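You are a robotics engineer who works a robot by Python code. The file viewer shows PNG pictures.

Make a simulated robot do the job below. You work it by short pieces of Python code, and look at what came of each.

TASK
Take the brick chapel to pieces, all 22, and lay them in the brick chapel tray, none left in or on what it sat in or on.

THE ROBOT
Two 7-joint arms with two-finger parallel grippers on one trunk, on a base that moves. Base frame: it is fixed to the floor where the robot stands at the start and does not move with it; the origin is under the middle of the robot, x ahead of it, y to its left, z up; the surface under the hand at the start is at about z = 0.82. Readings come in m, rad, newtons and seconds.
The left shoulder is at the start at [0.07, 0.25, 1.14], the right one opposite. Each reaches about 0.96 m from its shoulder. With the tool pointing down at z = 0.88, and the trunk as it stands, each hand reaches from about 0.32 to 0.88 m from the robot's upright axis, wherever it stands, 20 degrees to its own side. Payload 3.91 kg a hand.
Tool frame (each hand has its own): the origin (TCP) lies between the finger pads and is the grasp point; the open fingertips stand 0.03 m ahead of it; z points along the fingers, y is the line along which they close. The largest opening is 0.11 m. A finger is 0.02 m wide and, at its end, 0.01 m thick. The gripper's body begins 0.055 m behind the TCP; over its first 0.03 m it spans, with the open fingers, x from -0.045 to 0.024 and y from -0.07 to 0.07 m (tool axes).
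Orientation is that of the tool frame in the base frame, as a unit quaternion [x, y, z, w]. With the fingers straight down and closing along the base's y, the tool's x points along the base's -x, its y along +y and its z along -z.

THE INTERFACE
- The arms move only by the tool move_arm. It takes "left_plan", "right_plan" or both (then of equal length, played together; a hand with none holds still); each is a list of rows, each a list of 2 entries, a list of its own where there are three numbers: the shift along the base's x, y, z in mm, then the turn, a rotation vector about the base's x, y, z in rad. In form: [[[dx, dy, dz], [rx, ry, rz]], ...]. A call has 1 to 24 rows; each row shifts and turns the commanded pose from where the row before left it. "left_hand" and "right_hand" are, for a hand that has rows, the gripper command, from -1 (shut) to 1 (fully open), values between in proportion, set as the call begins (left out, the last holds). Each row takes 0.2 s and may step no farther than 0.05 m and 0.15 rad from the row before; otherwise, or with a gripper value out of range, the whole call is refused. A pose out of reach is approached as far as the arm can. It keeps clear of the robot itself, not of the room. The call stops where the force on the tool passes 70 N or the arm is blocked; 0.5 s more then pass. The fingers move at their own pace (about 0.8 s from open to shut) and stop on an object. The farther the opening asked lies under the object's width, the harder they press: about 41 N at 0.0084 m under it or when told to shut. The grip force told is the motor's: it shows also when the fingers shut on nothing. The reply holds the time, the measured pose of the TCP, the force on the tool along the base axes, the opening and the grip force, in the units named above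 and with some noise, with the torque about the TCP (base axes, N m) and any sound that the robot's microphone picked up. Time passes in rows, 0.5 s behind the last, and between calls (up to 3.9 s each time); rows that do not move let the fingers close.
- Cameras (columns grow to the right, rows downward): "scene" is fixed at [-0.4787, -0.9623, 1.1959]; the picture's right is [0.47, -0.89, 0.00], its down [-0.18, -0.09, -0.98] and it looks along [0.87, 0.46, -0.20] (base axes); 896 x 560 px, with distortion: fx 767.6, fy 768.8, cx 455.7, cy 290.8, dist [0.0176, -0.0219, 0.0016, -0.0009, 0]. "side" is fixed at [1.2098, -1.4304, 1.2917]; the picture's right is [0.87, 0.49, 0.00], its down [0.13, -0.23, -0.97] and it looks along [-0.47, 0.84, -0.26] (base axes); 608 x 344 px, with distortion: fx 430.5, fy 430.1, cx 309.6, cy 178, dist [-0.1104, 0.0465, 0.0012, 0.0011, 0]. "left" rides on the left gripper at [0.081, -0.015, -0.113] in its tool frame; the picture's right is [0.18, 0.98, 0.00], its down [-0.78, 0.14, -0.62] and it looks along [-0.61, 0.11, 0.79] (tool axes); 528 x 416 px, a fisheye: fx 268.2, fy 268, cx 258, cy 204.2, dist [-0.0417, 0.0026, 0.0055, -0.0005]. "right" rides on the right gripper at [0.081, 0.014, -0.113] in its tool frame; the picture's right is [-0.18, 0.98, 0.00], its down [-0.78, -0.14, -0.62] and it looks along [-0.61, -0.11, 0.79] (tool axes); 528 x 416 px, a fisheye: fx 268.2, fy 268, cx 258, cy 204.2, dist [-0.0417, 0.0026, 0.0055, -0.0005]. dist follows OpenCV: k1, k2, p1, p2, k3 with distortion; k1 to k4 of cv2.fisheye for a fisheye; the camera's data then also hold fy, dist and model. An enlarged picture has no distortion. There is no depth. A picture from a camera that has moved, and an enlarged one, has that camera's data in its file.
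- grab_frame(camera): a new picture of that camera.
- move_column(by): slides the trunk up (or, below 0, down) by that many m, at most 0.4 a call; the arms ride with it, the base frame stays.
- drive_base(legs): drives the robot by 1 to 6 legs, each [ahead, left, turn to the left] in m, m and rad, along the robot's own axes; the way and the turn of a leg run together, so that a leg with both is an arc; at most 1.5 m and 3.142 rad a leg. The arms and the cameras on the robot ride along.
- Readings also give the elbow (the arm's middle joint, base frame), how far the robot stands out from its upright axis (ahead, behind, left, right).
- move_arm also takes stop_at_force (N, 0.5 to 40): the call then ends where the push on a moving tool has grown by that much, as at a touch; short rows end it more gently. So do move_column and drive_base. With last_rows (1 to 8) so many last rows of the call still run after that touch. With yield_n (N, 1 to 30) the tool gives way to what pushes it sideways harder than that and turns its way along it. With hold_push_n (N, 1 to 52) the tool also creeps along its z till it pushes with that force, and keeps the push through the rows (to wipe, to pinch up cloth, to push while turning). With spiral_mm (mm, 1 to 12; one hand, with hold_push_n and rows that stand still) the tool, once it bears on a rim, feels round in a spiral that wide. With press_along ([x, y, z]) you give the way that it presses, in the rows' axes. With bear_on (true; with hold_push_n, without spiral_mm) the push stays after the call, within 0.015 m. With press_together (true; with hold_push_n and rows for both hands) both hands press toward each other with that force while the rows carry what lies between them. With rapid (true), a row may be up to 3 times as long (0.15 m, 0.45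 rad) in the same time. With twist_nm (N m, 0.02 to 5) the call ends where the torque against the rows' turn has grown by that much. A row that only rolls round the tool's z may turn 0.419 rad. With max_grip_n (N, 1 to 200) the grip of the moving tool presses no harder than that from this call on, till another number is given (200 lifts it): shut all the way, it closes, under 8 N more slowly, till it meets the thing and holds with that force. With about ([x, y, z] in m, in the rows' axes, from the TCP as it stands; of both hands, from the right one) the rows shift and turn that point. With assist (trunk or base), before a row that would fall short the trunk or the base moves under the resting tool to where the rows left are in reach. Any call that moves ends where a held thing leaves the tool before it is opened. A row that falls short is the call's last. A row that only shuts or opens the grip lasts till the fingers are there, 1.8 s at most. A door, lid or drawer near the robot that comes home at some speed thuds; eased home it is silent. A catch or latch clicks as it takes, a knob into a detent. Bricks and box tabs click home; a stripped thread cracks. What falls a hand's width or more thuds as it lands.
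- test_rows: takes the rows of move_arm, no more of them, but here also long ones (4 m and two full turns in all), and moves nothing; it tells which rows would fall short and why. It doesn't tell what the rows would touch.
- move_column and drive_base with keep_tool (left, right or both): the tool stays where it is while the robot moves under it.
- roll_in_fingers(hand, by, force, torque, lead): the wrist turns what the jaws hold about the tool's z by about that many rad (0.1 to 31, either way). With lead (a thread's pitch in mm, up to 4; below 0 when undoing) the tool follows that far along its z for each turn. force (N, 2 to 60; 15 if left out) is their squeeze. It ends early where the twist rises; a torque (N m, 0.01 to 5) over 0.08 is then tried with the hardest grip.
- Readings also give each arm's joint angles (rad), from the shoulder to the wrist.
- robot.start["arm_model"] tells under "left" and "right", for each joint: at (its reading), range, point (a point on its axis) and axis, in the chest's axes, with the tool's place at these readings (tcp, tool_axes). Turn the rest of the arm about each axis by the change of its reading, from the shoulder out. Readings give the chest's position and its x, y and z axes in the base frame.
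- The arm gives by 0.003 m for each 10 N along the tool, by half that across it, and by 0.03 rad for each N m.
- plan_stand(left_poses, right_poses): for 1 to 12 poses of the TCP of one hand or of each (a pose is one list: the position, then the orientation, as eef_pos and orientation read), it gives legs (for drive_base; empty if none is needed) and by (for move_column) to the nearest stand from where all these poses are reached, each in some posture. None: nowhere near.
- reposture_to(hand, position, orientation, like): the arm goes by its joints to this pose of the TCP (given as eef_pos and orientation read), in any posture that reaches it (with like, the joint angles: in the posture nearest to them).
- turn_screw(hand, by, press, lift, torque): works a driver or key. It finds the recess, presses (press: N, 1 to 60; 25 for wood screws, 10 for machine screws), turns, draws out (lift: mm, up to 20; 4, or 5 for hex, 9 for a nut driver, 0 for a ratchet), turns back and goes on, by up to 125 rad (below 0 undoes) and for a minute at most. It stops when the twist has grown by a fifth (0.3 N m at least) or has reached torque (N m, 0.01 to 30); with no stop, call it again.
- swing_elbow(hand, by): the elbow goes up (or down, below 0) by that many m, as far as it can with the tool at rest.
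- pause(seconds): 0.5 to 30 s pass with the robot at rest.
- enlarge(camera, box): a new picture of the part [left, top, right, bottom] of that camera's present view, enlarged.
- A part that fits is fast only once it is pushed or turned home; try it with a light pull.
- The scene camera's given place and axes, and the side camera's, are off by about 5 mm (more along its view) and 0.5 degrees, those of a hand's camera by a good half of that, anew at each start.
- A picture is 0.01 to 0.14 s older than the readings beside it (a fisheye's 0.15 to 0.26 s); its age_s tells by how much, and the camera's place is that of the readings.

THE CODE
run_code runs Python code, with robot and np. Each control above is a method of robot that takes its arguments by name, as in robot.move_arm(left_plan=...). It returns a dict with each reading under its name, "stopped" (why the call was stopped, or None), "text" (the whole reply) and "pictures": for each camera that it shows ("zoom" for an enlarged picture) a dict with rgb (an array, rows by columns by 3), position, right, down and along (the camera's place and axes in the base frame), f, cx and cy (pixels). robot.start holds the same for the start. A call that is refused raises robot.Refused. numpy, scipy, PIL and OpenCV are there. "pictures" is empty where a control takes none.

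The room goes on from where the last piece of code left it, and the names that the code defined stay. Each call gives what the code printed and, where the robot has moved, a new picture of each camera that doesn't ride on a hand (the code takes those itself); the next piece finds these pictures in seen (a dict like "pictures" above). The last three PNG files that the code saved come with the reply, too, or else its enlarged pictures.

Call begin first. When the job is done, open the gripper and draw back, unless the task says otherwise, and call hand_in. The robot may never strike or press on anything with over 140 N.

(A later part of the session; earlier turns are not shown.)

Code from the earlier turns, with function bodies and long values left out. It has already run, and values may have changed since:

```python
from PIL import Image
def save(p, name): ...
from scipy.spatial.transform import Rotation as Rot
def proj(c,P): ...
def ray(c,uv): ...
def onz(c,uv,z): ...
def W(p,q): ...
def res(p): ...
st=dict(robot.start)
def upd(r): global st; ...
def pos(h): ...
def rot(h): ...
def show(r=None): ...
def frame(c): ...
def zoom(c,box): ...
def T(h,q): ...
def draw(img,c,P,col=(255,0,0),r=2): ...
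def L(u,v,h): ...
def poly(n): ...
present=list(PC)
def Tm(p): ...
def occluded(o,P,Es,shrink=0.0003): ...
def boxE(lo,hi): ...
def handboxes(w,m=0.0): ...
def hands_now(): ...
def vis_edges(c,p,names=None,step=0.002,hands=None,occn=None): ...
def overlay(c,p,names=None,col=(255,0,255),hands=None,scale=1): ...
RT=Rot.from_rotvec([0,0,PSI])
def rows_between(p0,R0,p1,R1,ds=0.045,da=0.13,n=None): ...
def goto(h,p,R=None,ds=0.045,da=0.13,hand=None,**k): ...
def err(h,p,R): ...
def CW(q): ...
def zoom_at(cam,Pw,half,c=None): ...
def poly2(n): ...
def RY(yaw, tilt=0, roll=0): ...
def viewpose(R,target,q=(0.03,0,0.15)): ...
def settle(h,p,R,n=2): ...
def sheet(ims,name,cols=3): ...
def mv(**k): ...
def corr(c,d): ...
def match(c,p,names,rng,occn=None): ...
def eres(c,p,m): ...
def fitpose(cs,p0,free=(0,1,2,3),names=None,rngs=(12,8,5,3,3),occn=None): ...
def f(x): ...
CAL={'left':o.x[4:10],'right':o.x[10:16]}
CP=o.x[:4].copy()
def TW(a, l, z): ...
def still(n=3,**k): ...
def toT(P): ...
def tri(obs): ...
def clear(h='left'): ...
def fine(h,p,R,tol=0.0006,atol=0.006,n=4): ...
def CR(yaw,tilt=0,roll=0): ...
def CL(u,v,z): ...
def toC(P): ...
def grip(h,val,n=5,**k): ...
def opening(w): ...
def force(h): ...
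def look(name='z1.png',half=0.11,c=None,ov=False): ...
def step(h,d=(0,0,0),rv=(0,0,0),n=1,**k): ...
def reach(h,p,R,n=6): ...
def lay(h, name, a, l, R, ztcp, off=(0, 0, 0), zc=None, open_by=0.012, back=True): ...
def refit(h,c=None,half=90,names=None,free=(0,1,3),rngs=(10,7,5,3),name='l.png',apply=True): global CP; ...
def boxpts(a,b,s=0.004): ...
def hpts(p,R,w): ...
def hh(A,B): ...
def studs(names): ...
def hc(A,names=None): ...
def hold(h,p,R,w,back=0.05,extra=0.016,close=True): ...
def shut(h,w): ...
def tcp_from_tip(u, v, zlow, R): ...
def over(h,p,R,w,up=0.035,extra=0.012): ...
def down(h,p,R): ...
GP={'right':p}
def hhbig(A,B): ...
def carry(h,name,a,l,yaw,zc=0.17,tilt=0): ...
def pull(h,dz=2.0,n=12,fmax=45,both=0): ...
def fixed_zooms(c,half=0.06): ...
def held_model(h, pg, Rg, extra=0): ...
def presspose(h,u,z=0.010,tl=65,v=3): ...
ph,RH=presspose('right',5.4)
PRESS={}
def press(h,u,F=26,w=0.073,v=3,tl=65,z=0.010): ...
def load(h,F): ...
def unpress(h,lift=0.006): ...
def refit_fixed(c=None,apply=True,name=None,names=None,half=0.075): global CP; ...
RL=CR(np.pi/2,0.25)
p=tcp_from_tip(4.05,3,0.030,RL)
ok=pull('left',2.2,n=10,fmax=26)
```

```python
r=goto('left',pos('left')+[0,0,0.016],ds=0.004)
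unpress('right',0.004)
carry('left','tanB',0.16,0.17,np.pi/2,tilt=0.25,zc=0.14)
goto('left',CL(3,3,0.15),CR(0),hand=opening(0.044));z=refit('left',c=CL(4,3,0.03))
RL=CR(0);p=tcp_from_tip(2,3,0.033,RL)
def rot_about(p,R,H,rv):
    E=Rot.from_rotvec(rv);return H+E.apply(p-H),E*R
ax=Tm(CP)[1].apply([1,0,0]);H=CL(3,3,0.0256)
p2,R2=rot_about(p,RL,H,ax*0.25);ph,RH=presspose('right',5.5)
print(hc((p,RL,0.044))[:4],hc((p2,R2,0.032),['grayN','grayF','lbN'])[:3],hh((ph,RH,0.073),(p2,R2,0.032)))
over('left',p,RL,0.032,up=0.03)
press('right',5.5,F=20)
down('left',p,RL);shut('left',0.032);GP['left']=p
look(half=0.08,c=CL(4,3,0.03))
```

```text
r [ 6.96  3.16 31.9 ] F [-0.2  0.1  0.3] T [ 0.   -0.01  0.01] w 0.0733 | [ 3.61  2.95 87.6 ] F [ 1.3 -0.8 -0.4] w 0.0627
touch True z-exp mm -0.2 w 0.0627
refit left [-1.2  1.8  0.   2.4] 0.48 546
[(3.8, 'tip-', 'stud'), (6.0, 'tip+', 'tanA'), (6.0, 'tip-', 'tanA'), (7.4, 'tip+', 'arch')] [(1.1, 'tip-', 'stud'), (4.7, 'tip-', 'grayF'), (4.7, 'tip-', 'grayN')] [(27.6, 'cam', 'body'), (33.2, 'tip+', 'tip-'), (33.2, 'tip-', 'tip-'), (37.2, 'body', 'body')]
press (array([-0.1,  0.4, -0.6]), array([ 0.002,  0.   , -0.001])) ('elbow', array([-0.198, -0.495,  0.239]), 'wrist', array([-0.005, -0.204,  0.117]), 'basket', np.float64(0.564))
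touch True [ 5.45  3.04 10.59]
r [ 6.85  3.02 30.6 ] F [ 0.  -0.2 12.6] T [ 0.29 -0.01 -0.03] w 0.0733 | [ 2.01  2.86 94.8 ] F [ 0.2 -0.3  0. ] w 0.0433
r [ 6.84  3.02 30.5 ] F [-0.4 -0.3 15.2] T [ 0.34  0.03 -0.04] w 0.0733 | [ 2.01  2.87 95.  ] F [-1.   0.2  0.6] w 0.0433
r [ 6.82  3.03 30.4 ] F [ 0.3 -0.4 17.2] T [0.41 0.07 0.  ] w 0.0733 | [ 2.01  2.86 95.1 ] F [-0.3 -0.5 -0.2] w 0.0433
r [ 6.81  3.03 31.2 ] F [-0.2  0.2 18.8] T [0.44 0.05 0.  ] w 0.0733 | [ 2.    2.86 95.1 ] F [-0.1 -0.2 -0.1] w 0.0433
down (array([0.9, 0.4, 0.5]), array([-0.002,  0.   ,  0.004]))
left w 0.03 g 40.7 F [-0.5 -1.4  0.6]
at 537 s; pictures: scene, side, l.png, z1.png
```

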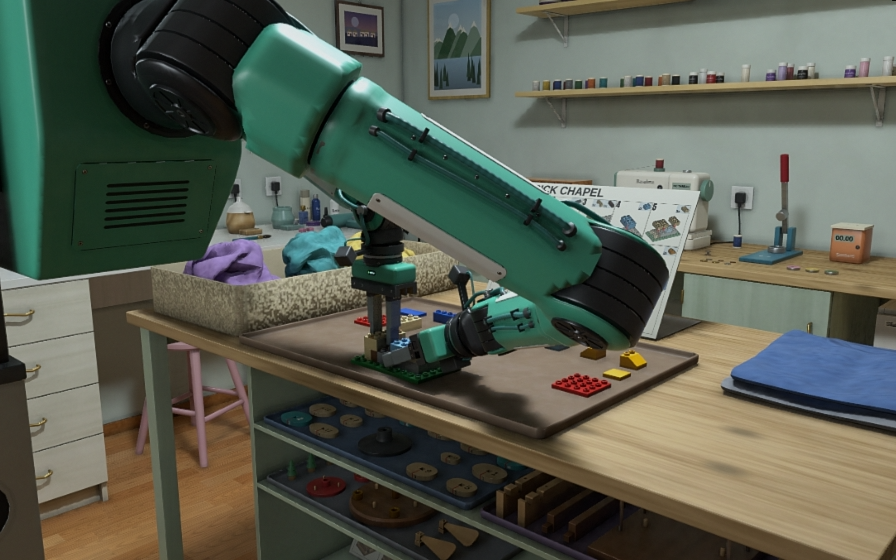

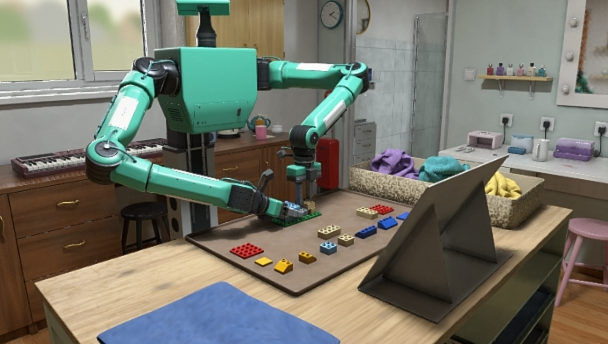

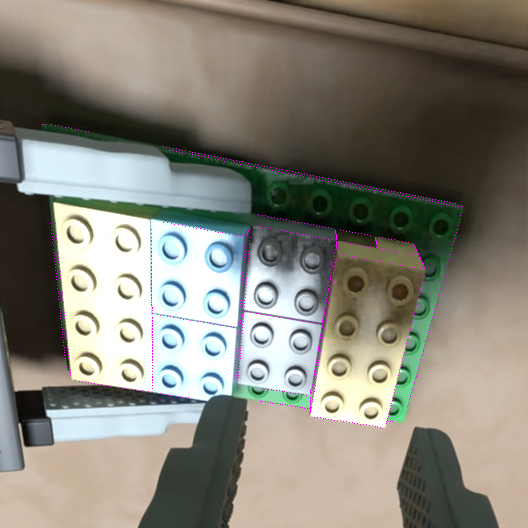

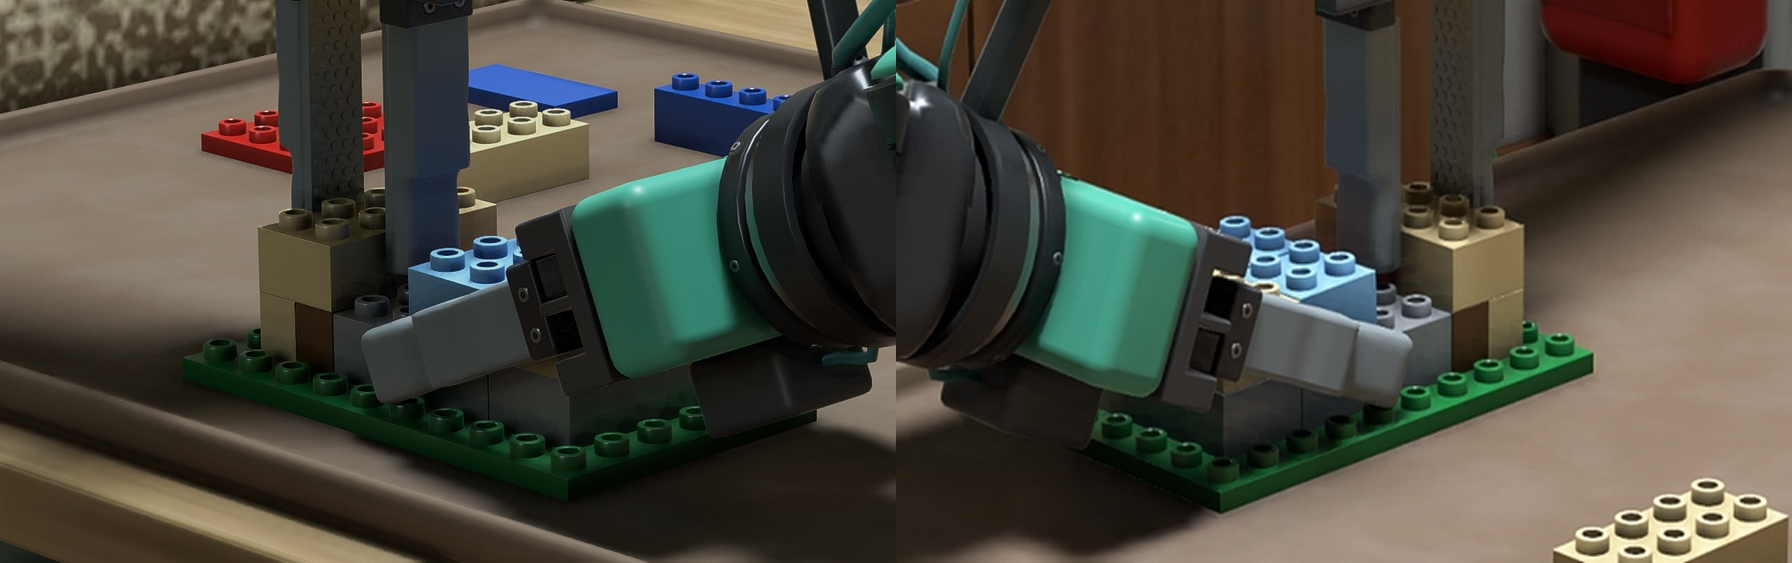

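```python
def peel(h,H,axis,dth,n):
    for i in range(n):
        p0=pos(h);p1,_=rot_about(p0,rot(h),H,axis*dth)
        r=step(h,(p1-p0)*1000,axis*dth,n=2)
        if r['stopped'] or np.linalg.norm(st[h+'_mean force'])>28: break
step('left',(0,0,-0.7))
peel('left',H,ax,0.04,4);print(err('left',p,RL));look(half=0.06,c=CL(2.5,3,0.03))
```

```text
l [ 1.98  3.05 63.5 ] F [-1.4 -2.   1. ] T [-0.03 -0.02  0.  ] w 0.03 | [ 6.84  3.03 31.1 ] F [ 0.3 -0.  18.8] w 0.0733
>> ['heard: pop']
l [ 2.14  2.99 64.8 ] F [-1.7 -2.9 -0.3] T [-0.31 -0.02  0.05] w 0.03 | [ 6.81  3.03 32.3 ] F [ 0.1  0.3 19.1] w 0.0733
>> ['heard: pop, pop']
l [ 2.26  2.97 64.2 ] F [-2.3 -2.  -0.3] T [-0.29  0.04 -0.02] w 0.03 | [ 6.81  3.03 32.4 ] F [-0.5  0.1 18.4] w 0.0733
l [ 2.3   2.99 64.7 ] F [-0.4 -3.2 -0.3] T [-0.3  -0.04  0.18] w 0.03 | [ 6.81  3.04 32.3 ] F [-0.4  0.2 19.8] w 0.0733
l [ 2.47  3.05 65.  ] F [-1.1 -2.9  0.4] T [-0.24  0.04  0.01] w 0.03 | [ 6.82  3.03 32.3 ] F [-0.1  0.2 19. ] w 0.0733
(array([-1.3, -7.4,  2. ]), array([ 0.146, -0.039,  0.004]))
at 542 s; pictures: scene, side, z1.png
```

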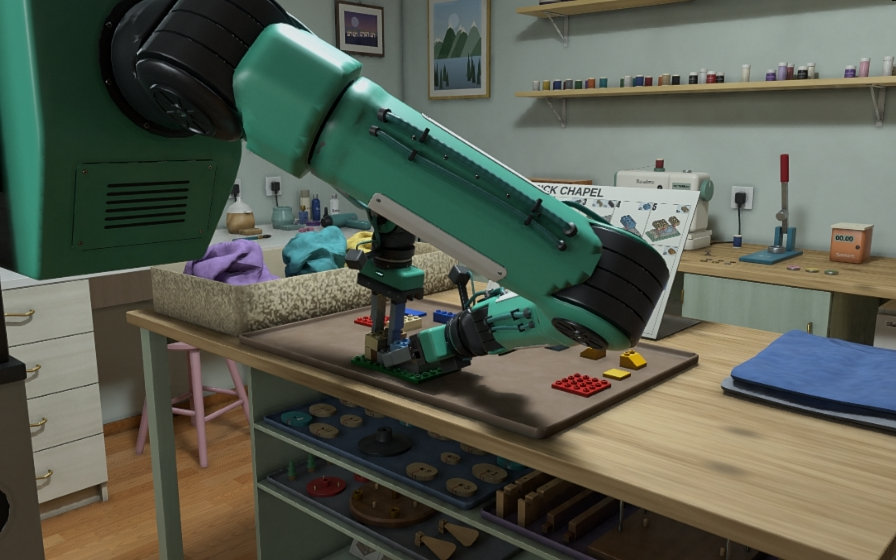

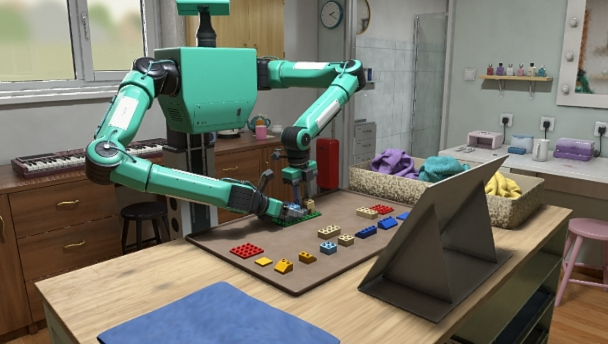

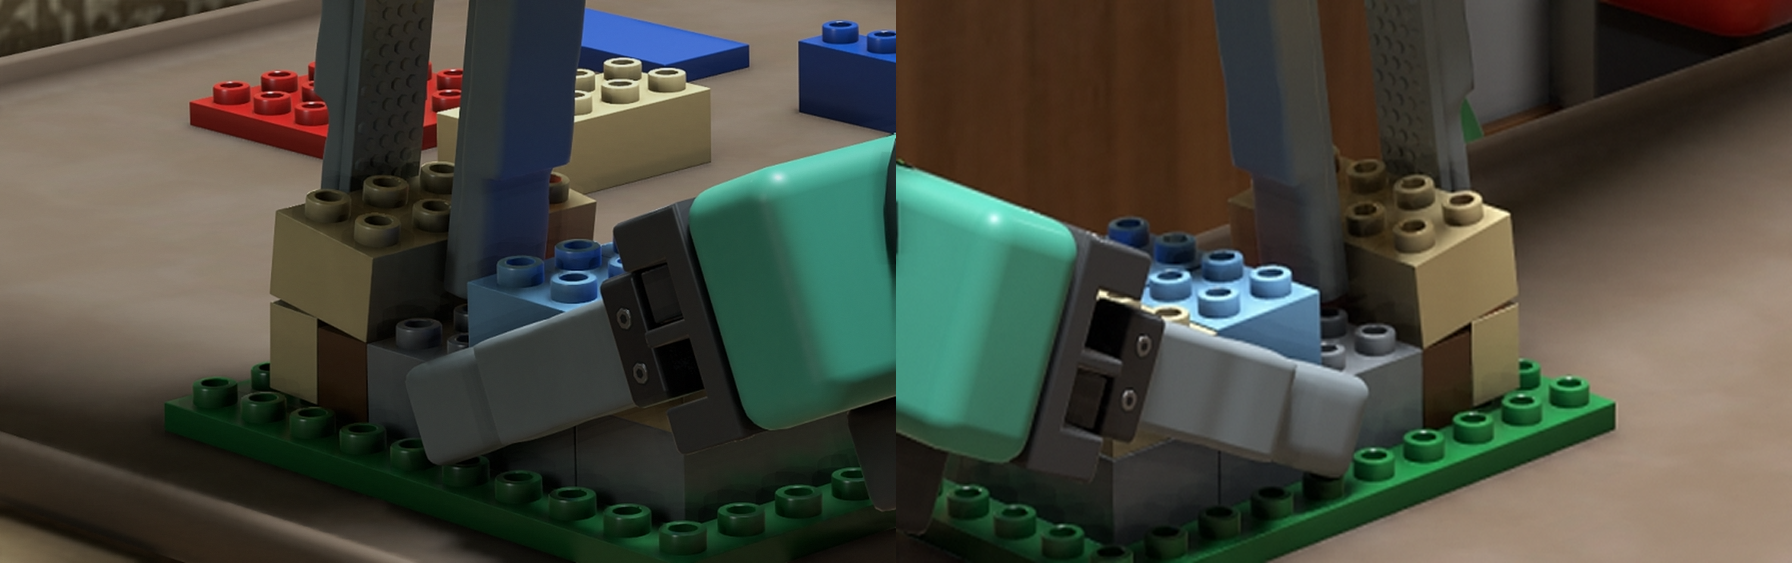

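```python
peel('left',H,ax,0.04,2);look('z2.png',half=0.06,c=CL(2.5,3,0.03))
for i in range(3): step('left',(0,0,1.5))
look(half=0.06,c=CL(2.5,3,0.03))
```

```text
l [ 2.54  3.06 64.7 ] F [-1.5 -2.6 -0.7] T [-0.23 -0.08  0.05] w 0.03 | [ 6.82  3.03 32.3 ] F [ 0.  -0.5 19.4] w 0.0733
>> ['heard: pop']
l [ 2.6   3.02 65.3 ] F [-0.5 -1.5 -3.3] T [-0.07 -0.01  0.1 ] w 0.03 | [ 6.82  3.04 32.3 ] F [ 0.3 -1.  19.3] w 0.0733
l [ 2.58  3.03 65.3 ] F [-1.2 -1.8 -5.4] T [-0.11 -0.04 -0.05] w 0.03 | [ 6.82  3.04 32.3 ] F [ 0.1 -0.1 18.5] w 0.0733
l [ 2.52  3.04 69.3 ] F [-0.8 -0.8 -2.5] T [ 0.01 -0.01  0.  ] w 0.03 | [ 6.82  3.03 32.4 ] F [ 0.2  0.4 19.7] w 0.0733
l [ 2.54  3.04 69.6 ] F [ 0.1  0.4 -0.2] T [-0.01  0.02 -0.03] w 0.03 | [ 6.81  3.04 32.4 ] F [-0.  -0.3 20.3] w 0.0733
at 546 s; pictures: scene, side, z2.png, z1.png
```

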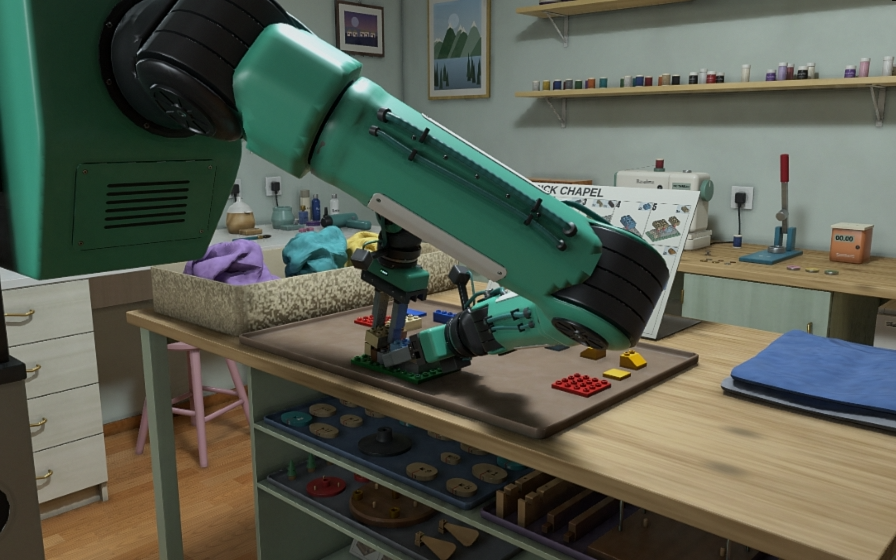

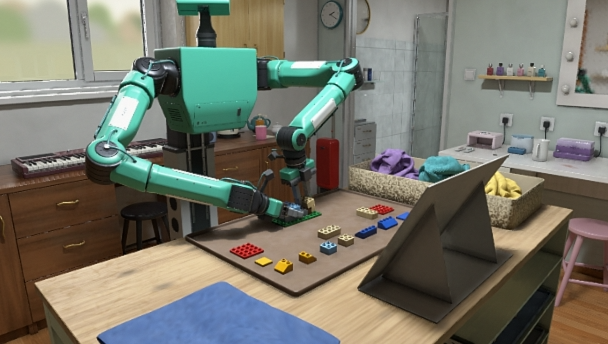

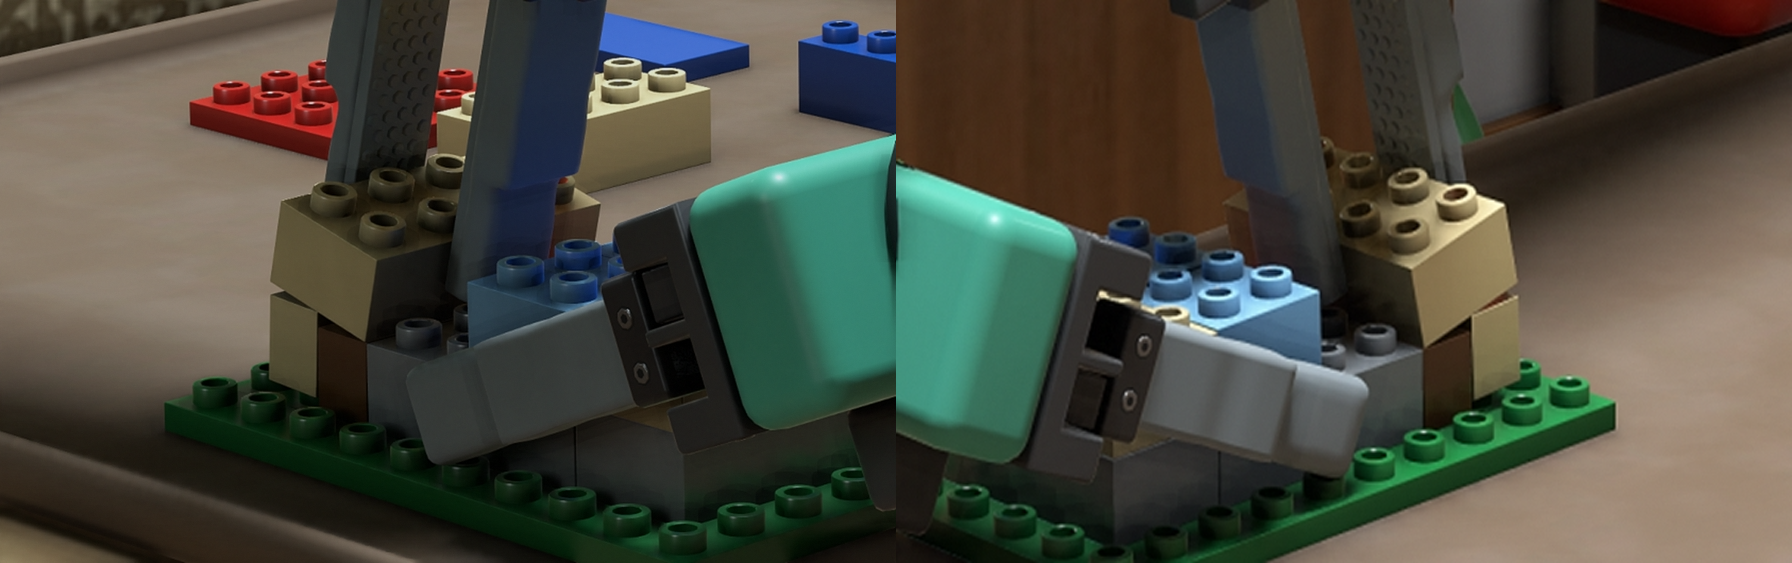

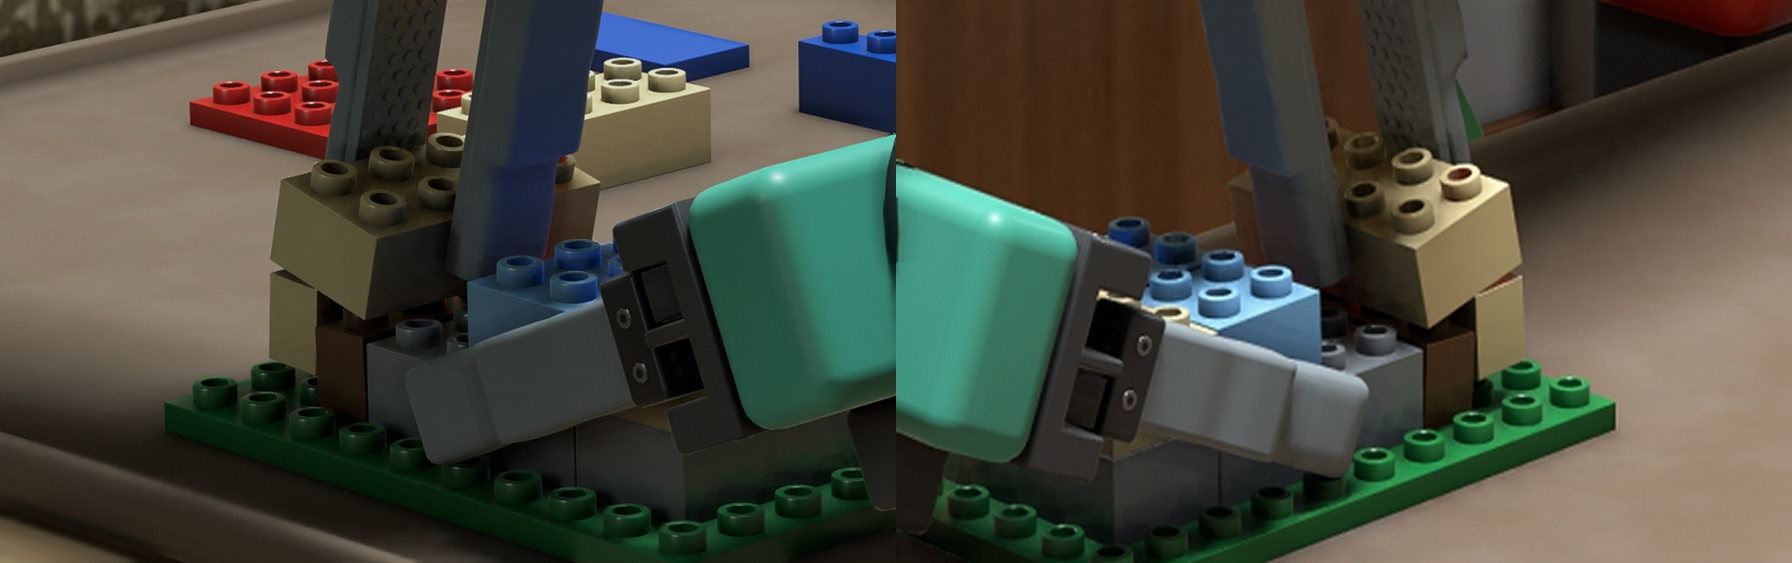

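```python
zz=fixed_zooms(CL(2,3,0.03),0.05)
p0=np.r_[CP[:2],CP[2]+0.0085,CP[3],0,0];pa,e,n=fitpose(zz,p0,free=(0,1,2,4),names=['arch'],rngs=(8,5,3),occn=['arch','brown','grayN','grayF','lbN','lbF']);print(np.round(pa-np.r_[CP,0,0],4),e,n)
def rel(h,pm): t,R=Tm(pm);return rot(h).inv().apply(t-pos(h)),rot(h).inv()*R
def unrel(h,tr):
    R2=rot(h)*tr[1];t2=pos(h)+rot(h).apply(tr[0])
    yaw=np.arctan2(*R2.apply([1,0,0])[[1,0]]);rv=(Rot.from_rotvec([0,0,-yaw])*R2).as_rotvec()
    return np.r_[t2,yaw+rv[2],rv[:2]]
relA=rel('left',pa)
r=goto('left',pos('left')+[0,0,0.02],ds=0.004);print(force('left'))
present.remove('tanA');present.remove('arch')
goto('left',pos('left')+[0,0,0.035],ds=0.01)
unpress('right',0.006);grip('right',opening(0.084),n=3)
goto('right',pos('right')+RT.apply([0,-0.09,0.02]),ds=0.015)
goto('right',TW(0,-0.23,0.075),RY(-np.pi/2,np.radians(72)),ds=0.02);print(clear('right'))
look(half=0.08,c=T('left',[0,0,0.04]))
```

```text
[0.0014 0.0001 0.006  0.     0.0449 0.    ] 0.55943269600307 67
[-0.1  0.2 -0.2]
r [ 6.95  2.97 34.2 ] F [ 0.4 -0.1 -0.5] T [-0.01  0.02  0.02] w 0.0733 | [  2.61   3.11 124.9 ] F [ 0.2  0.5 -1. ] w 0.03
('elbow', array([-0.3  , -0.584,  0.282]), 'wrist', array([-0.001, -0.411,  0.135]), 'basket', np.float64(0.772))
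at 555 s; pictures: scene, side, z1.png
```

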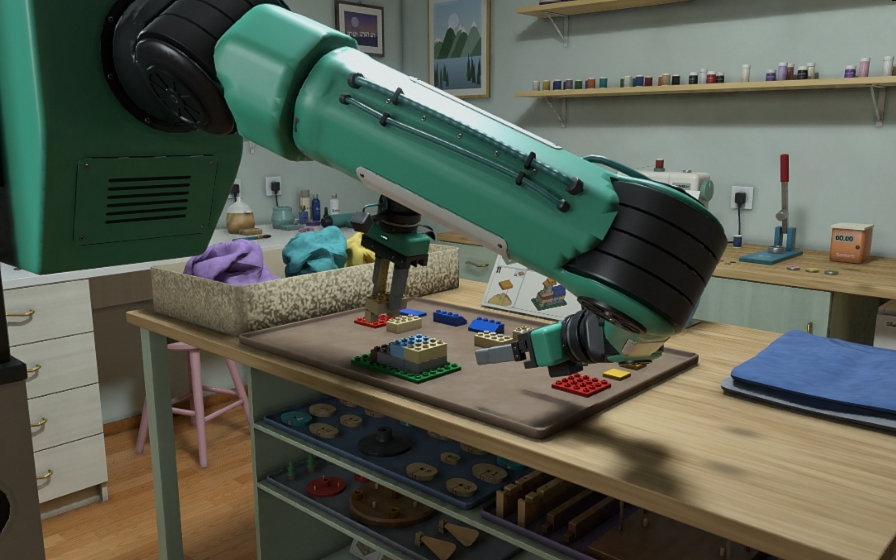

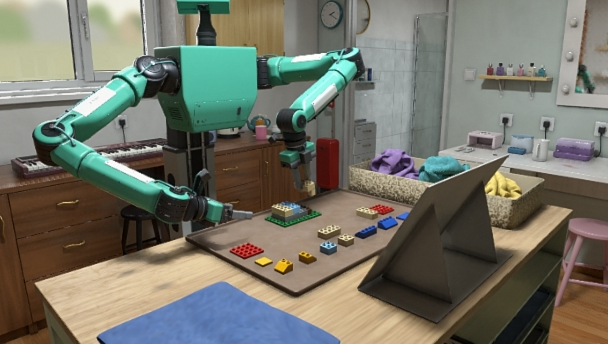

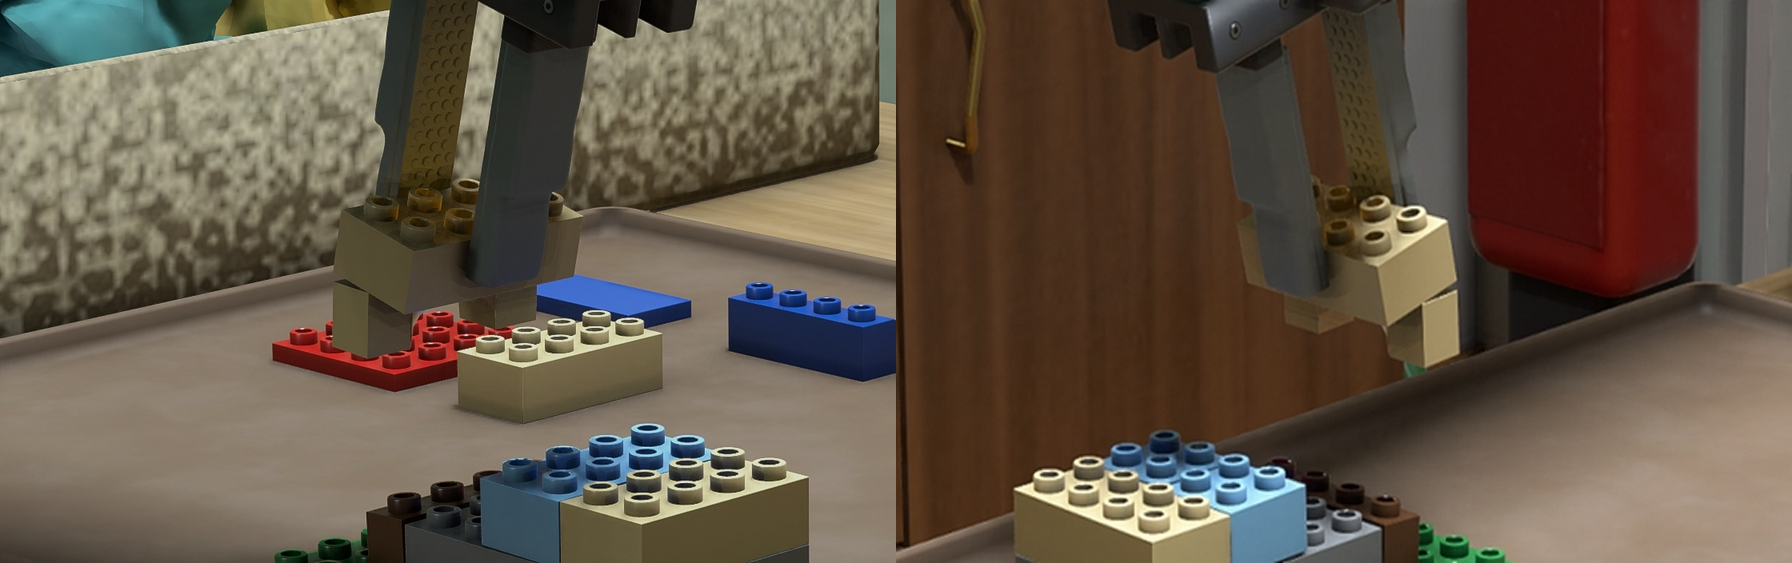

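```python
def place_model(h,tr,Pw,Rw,q):
    # hand pose such that model point q lies at Pw with model rotation Rw
    Rh=Rw*tr[1].inv();t=Pw-Rw.apply(q);return t-Rh.apply(tr[0]),Rh
qA=L(1.5,3,1)
pl,Rl=place_model('left',relA,TW(0.01,-0.14,0.04),RT*Rot.from_rotvec([0,0,np.pi]),qA)
rows=[[[0,0,0],[0,0,np.pi/24]]]*24
print(robot.test_rows(left_plan=rows)['text'])
mv(left_plan=rows);print(st['left_joint angles'])
print(toT(pl),reach('left',np.r_[pl[:2],pos('left')[2]],Rl),hh(hands_now()['right'],(pl,Rl,0.032)))
goto('left',np.r_[pl[:2],pos('left')[2]],Rl,ds=0.02);goto('left',pl,Rl,ds=0.012);print(fine('left',pl,Rl))
pa=unrel('left',relA);zz=fixed_zooms(TW(0.01,-0.14,0.055),0.05)
pa2,e,n=fitpose(zz,pa,free=(0,1,2),names=['arch'],rngs=(8,5,3));print(np.round(pa2-pa,4),e,n,pa)
sheet([overlay(z,pa2,['arch']) for z in zz],'z1.png',2)
z=corr(zoom_at('right',TW(0.01,-0.14,0.055),90),CAL['right']);Image.fromarray(overlay(z,pa2,['arch'])).save('r.png')
```

```text
every row is in reach
[1.768, 0.393, -2.168, 1.859, -1.463, 0.785, 1.333]
[ 0.01066677 -0.12561587  0.09541679] True [(46.9, 'tip+', 'tip+'), (52.3, 'tip+', 'fin+'), (61.2, 'tip-', 'tip+'), (65.0, 'tip-', 'fin+')]
(array([0.1, 2. , 0.5]), array([-0.001,  0.006, -0.002]))
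[-0.002  -0.0004 -0.0006  0.      0.      0.    ] 0.822484271499949 142 [ 0.51677721 -0.41586179  0.85897277  2.87484276  0.00276053 -0.00510048]
at 567 s; pictures: scene, side, z1.png, r.png
```

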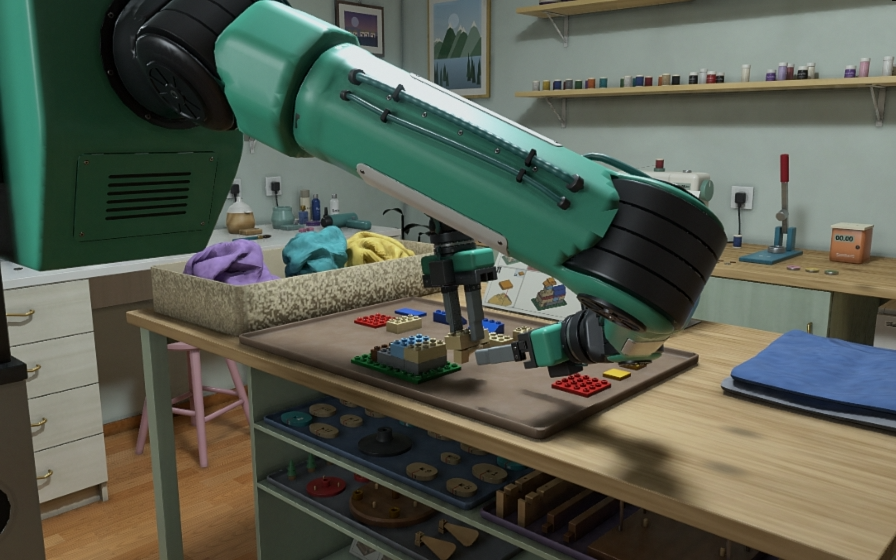

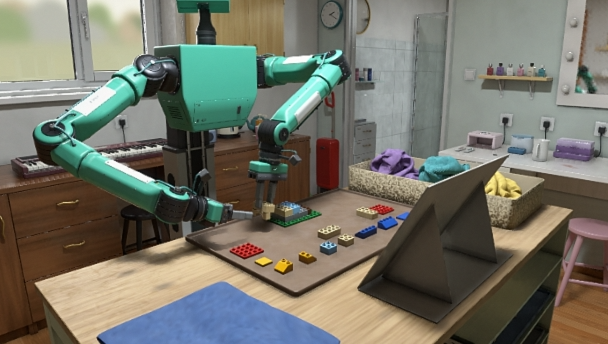

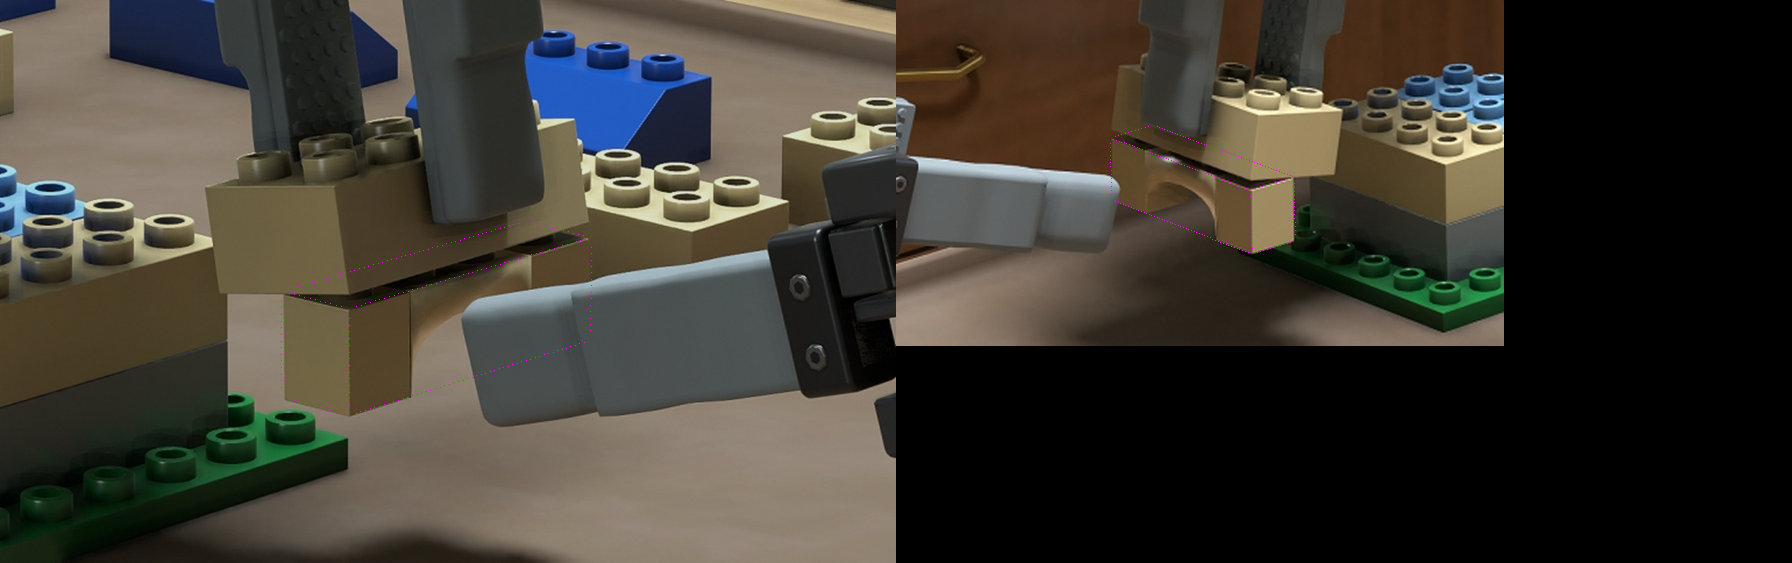

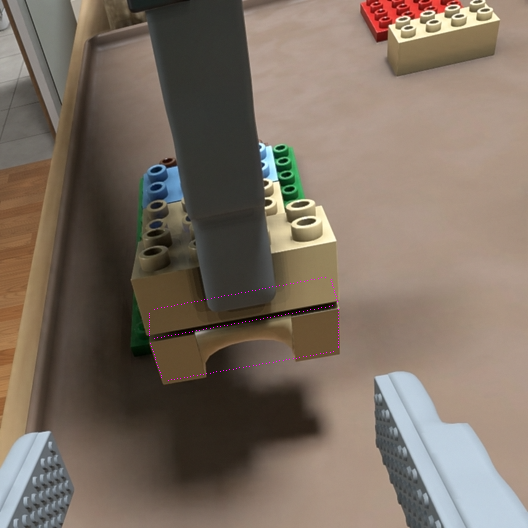

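```python
def MW(pm,q): t,R=Tm(pm);return t+R.apply(q)
RH=Rot.from_rotvec([0,0,pa2[3]-np.pi])*RT.inv()*RY(-np.pi/2,np.radians(72))
ph=MW(pa2,L(1.95,3,0)+[0,0,0.0195])-RH.apply([0.01,0,0.03])
print(toT(ph),hh((ph,RH,0.08),hands_now()['left']),hhbig((ph,RH,0.08),hands_now()['left']),hc((ph,RH,0.08))[:2])
hold('right',ph,RH,0.064,back=0.03,extra=0.016,close=False)
pa3=unrel('left',relA);print(np.round(pa3-pa,4))
shut('right',0.064);look('z2.png',half=0.05,c=TW(0.01,-0.14,0.055))
ok=pull('left',2.0,n=8,fmax=18);print(ok);look(half=0.05,c=TW(0.01,-0.14,0.055))
```

```text
[ 0.00751327 -0.16350279  0.05276479] [(29.2, 'fin+', 'tip+'), (29.4, 'tip+', 'tip+'), (34.0, 'tip+', 'tip-'), (34.2, 'fin-', 'tip+')] [(52.6, 'cam', 'body'), (55.2, 'body', 'fin+'), (57.5, 'body', 'tip+')] [(28.5, 'box', 'floor'), (34.0, 'tip+', 'floor')]
hold (array([-0.3, -0.2, -0.9]), array([-0.002, -0.003, -0.001])) ('elbow', array([-0.268, -0.552,  0.252]), 'wrist', array([ 0.007, -0.344,  0.111]), 'basket', np.float64(0.704))
[ 0.      0.      0.0001  0.0004 -0.0024  0.0017]
right w 0.0629 g 41.2 F [ 1.6 -0.4 -0.1]
l [12.64  3.82 97.  ] F [-1.8  0.9 -3. ] T [ 0.08  0.07 -0.03] w 0.03 | [15.12  3.68 54.4 ] F [2.4 0.4 2.5] w 0.0629
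l [12.7   3.81 97.7 ] F [-1.2  0.8 -5.1] T [ 0.14  0.04 -0.04] w 0.03 | [15.14  3.75 53.9 ] F [ 1.4 -1.3  5.2] w 0.0629
l [12.71  3.8  98.1 ] F [-1.5  1.  -7.6] T [ 0.14  0.01 -0.05] w 0.03 | [15.15  3.74 54.3 ] F [ 1.6 -1.2  7.8] w 0.0629
l [ 12.58   3.82 103.6 ] F [-0.7  0.3 -1.8] T [-0.03  0.01  0.  ] w 0.03 | [15.14  3.74 51.2 ] F [ 0.3 -0.1 -0.6] w 0.0629
l [ 12.56   3.83 105.7 ] F [-0.3 -0.3 -0.3] T [ 0.01  0.03 -0.02] w 0.03 | [15.15  3.74 51.2 ] F [0.  0.  0.6] w 0.0629
True
at 579 s; pictures: scene, side, z2.png, z1.png
```

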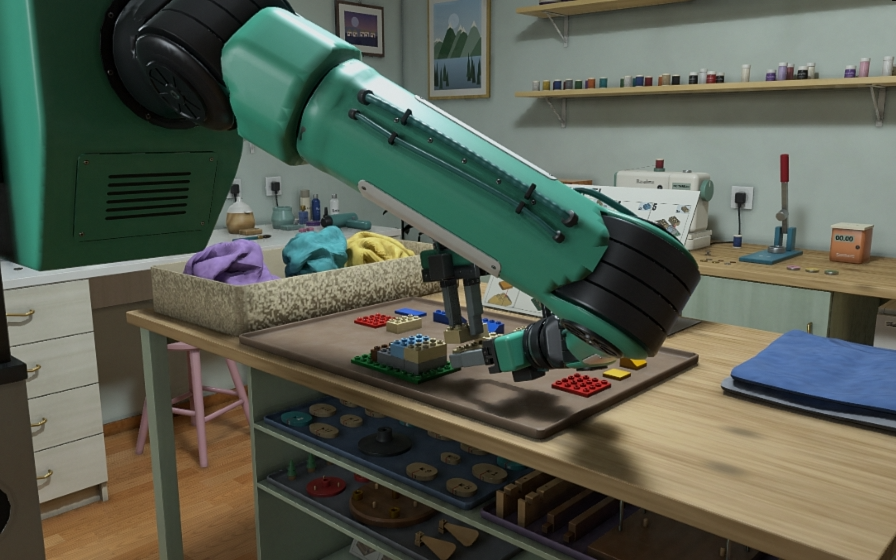

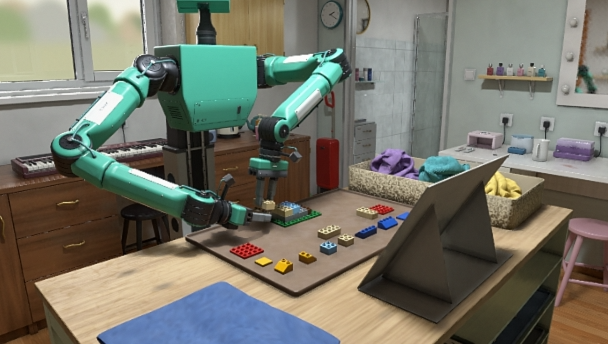

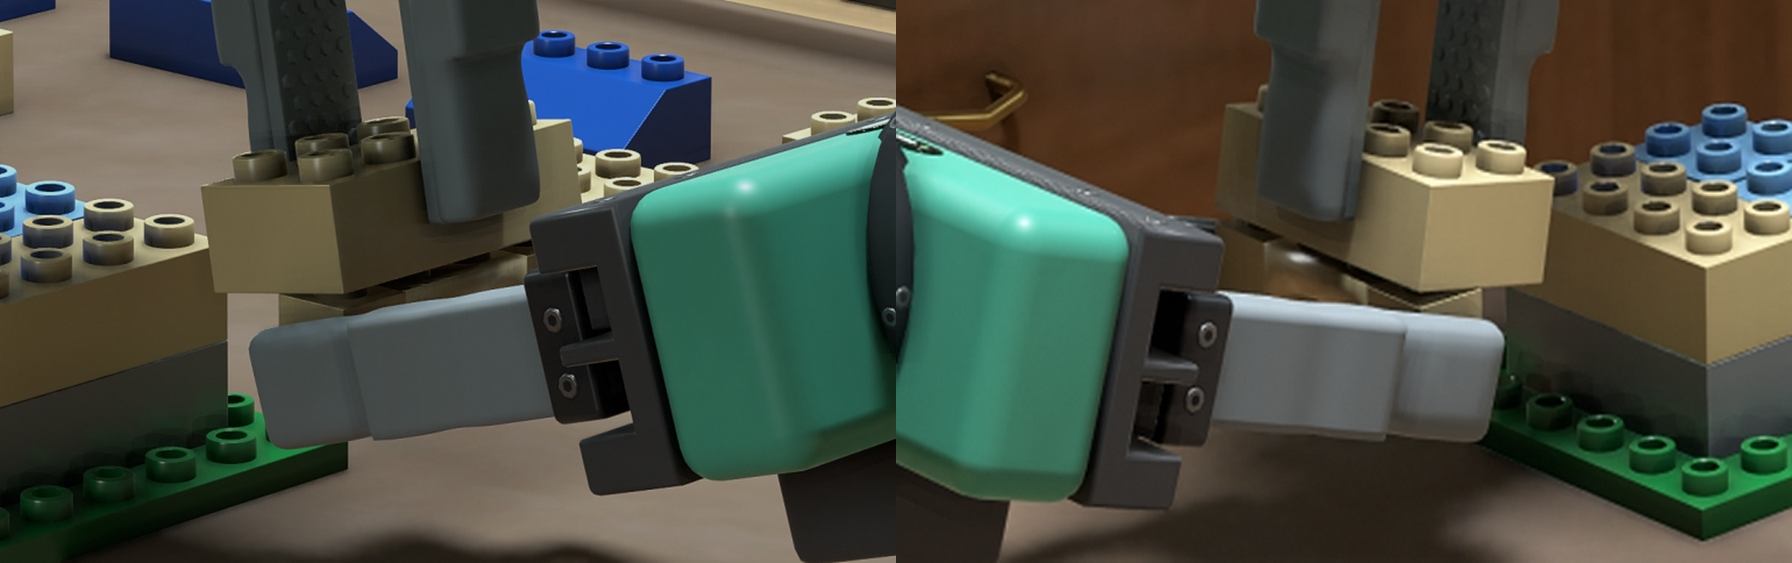

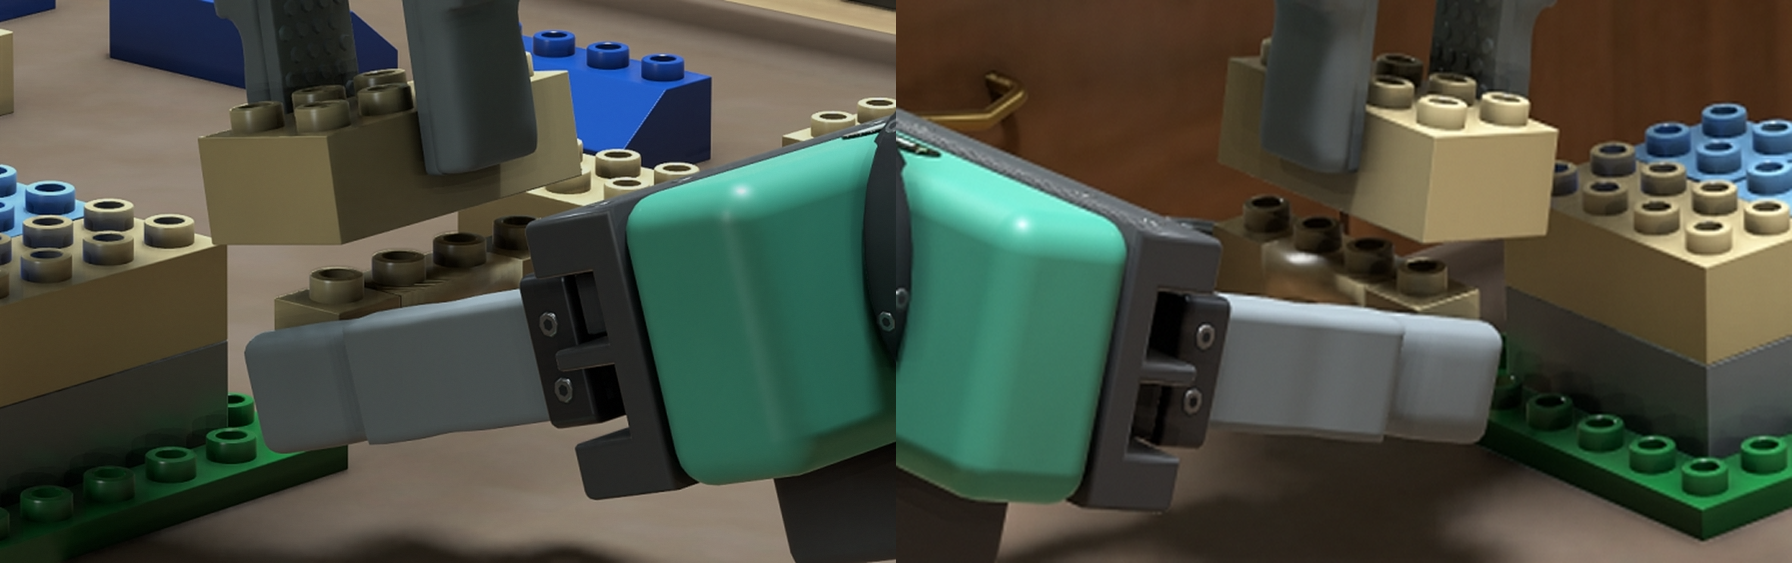

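```python
relA=(RH.inv().apply(np.array(pa2[:3])-ph),RH.inv()*Tm(pa2)[1])
goto('left',pos('left')+RT.apply([0,0.02,0.04]),ds=0.015)
goto('left',TW(0.03,0.0,0.15),RY(np.pi/2))
lay('left','tanA',0.16,0.105,RY(0),0.038,zc=0.13)
goto('left',TW(0.01,-0.06,0.15),RY(0),hand=opening(0.032))
pa=unrel('right',relA);zz=fixed_zooms(TW(0.01,-0.14,0.055),0.05)
pa2,e,n=fitpose(zz,pa,free=(0,1,2),names=['arch'],rngs=(8,5,3));print(np.round(pa2-pa,4),e,n,pa)
RL=Rot.from_rotvec([0,0,pa[3]-np.pi])*RT.inv()*RY(0)
p=MW(pa,L(1.5,3,0)+[0,0,0.0095])+[0,0,0.03]
print(toT(p),hh(hands_now()['right'],(p,RL,0.032)),hhbig(hands_now()['right'],(p,RL,0.032)))
over('left',p,RL,0.016,up=0.03,extra=0.016)
z=corr(zoom_at('left',MW(pa,L(1.5,3,3)),80),CAL['left']);Image.fromarray(overlay(z,pa,['arch'])).save('l.png')
```

```text
touch True z-exp mm 0.2 w 0.03
[ 0.0001  0.0011 -0.0002  0.      0.      0.    ] 1.024472456377884 49 [ 0.51450213 -0.41557216  0.85933392  2.87382339  0.00240723 -0.00334098]
[ 0.00693395 -0.13848071  0.07396864] [(21.3, 'fin+', 'fin-'), (21.3, 'fin-', 'fin-'), (21.4, 'fin-', 'tip-'), (21.4, 'tip-', 'tip-')] [(21.9, 'cam', 'body'), (33.5, 'body', 'body'), (37.3, 'body', 'fin-')]
at 599 s; pictures: scene, side, l.png
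```

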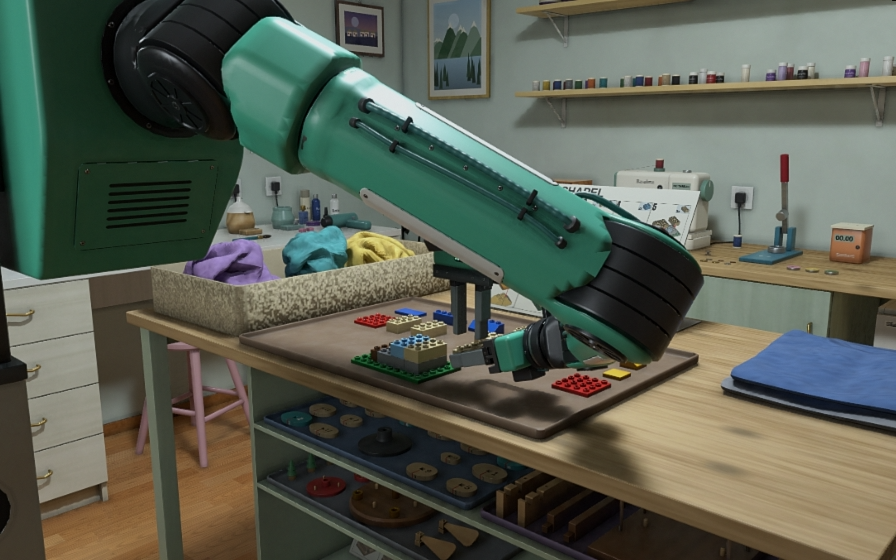

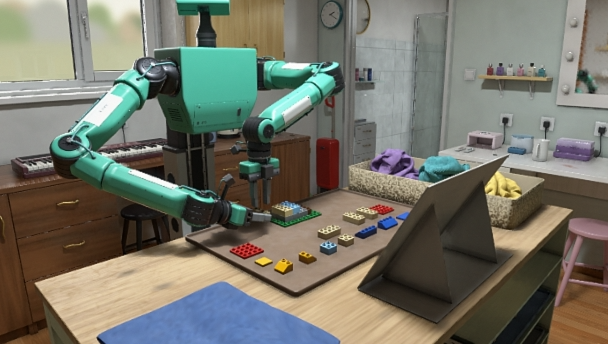

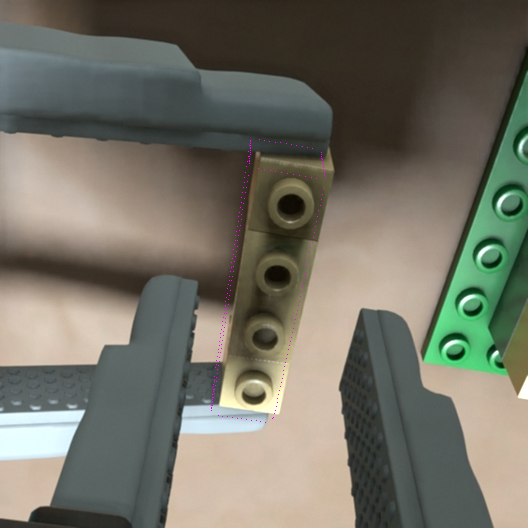

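```python
p=p+RT.apply([0.007,0.001,0]);fine('left',p+[0,0,0.025],RL,tol=0.001,n=2);down('left',p,RL);shut('left',0.016)
assert 0.012<st['left_grip_width']<0.018
grip('right',opening(0.084),n=3)
goto('right',pos('right')-RH.apply([0,0,0.04]),ds=0.012)
goto('left',pos('left')+RT.apply([0,0,0.05]),ds=0.02)
look(half=0.06,c=T('left',[0,0,0.02]))
lay('left','arch',0.16,0.04,RY(0),0.0331,off=(0.007,0,0),zc=0.13)
goto('left',CL(4,3,0.15),CR(np.pi/2,0.2),hand=opening(0.076));z=refit('left',c=CL(5,3,0.03))
```

```text
down (array([-0.3,  0.5,  1.4]), array([0.004, 0.001, 0.003]))
left w 0.015 g 41.4 F [ 0.3 -1.2 -0.1]
touch True z-exp mm 3.2 w 0.015
refit left [ 0.3 -2.   0.  18.9] 1.13 485
at 620 s; pictures: scene, side, z1.png, l.png
```

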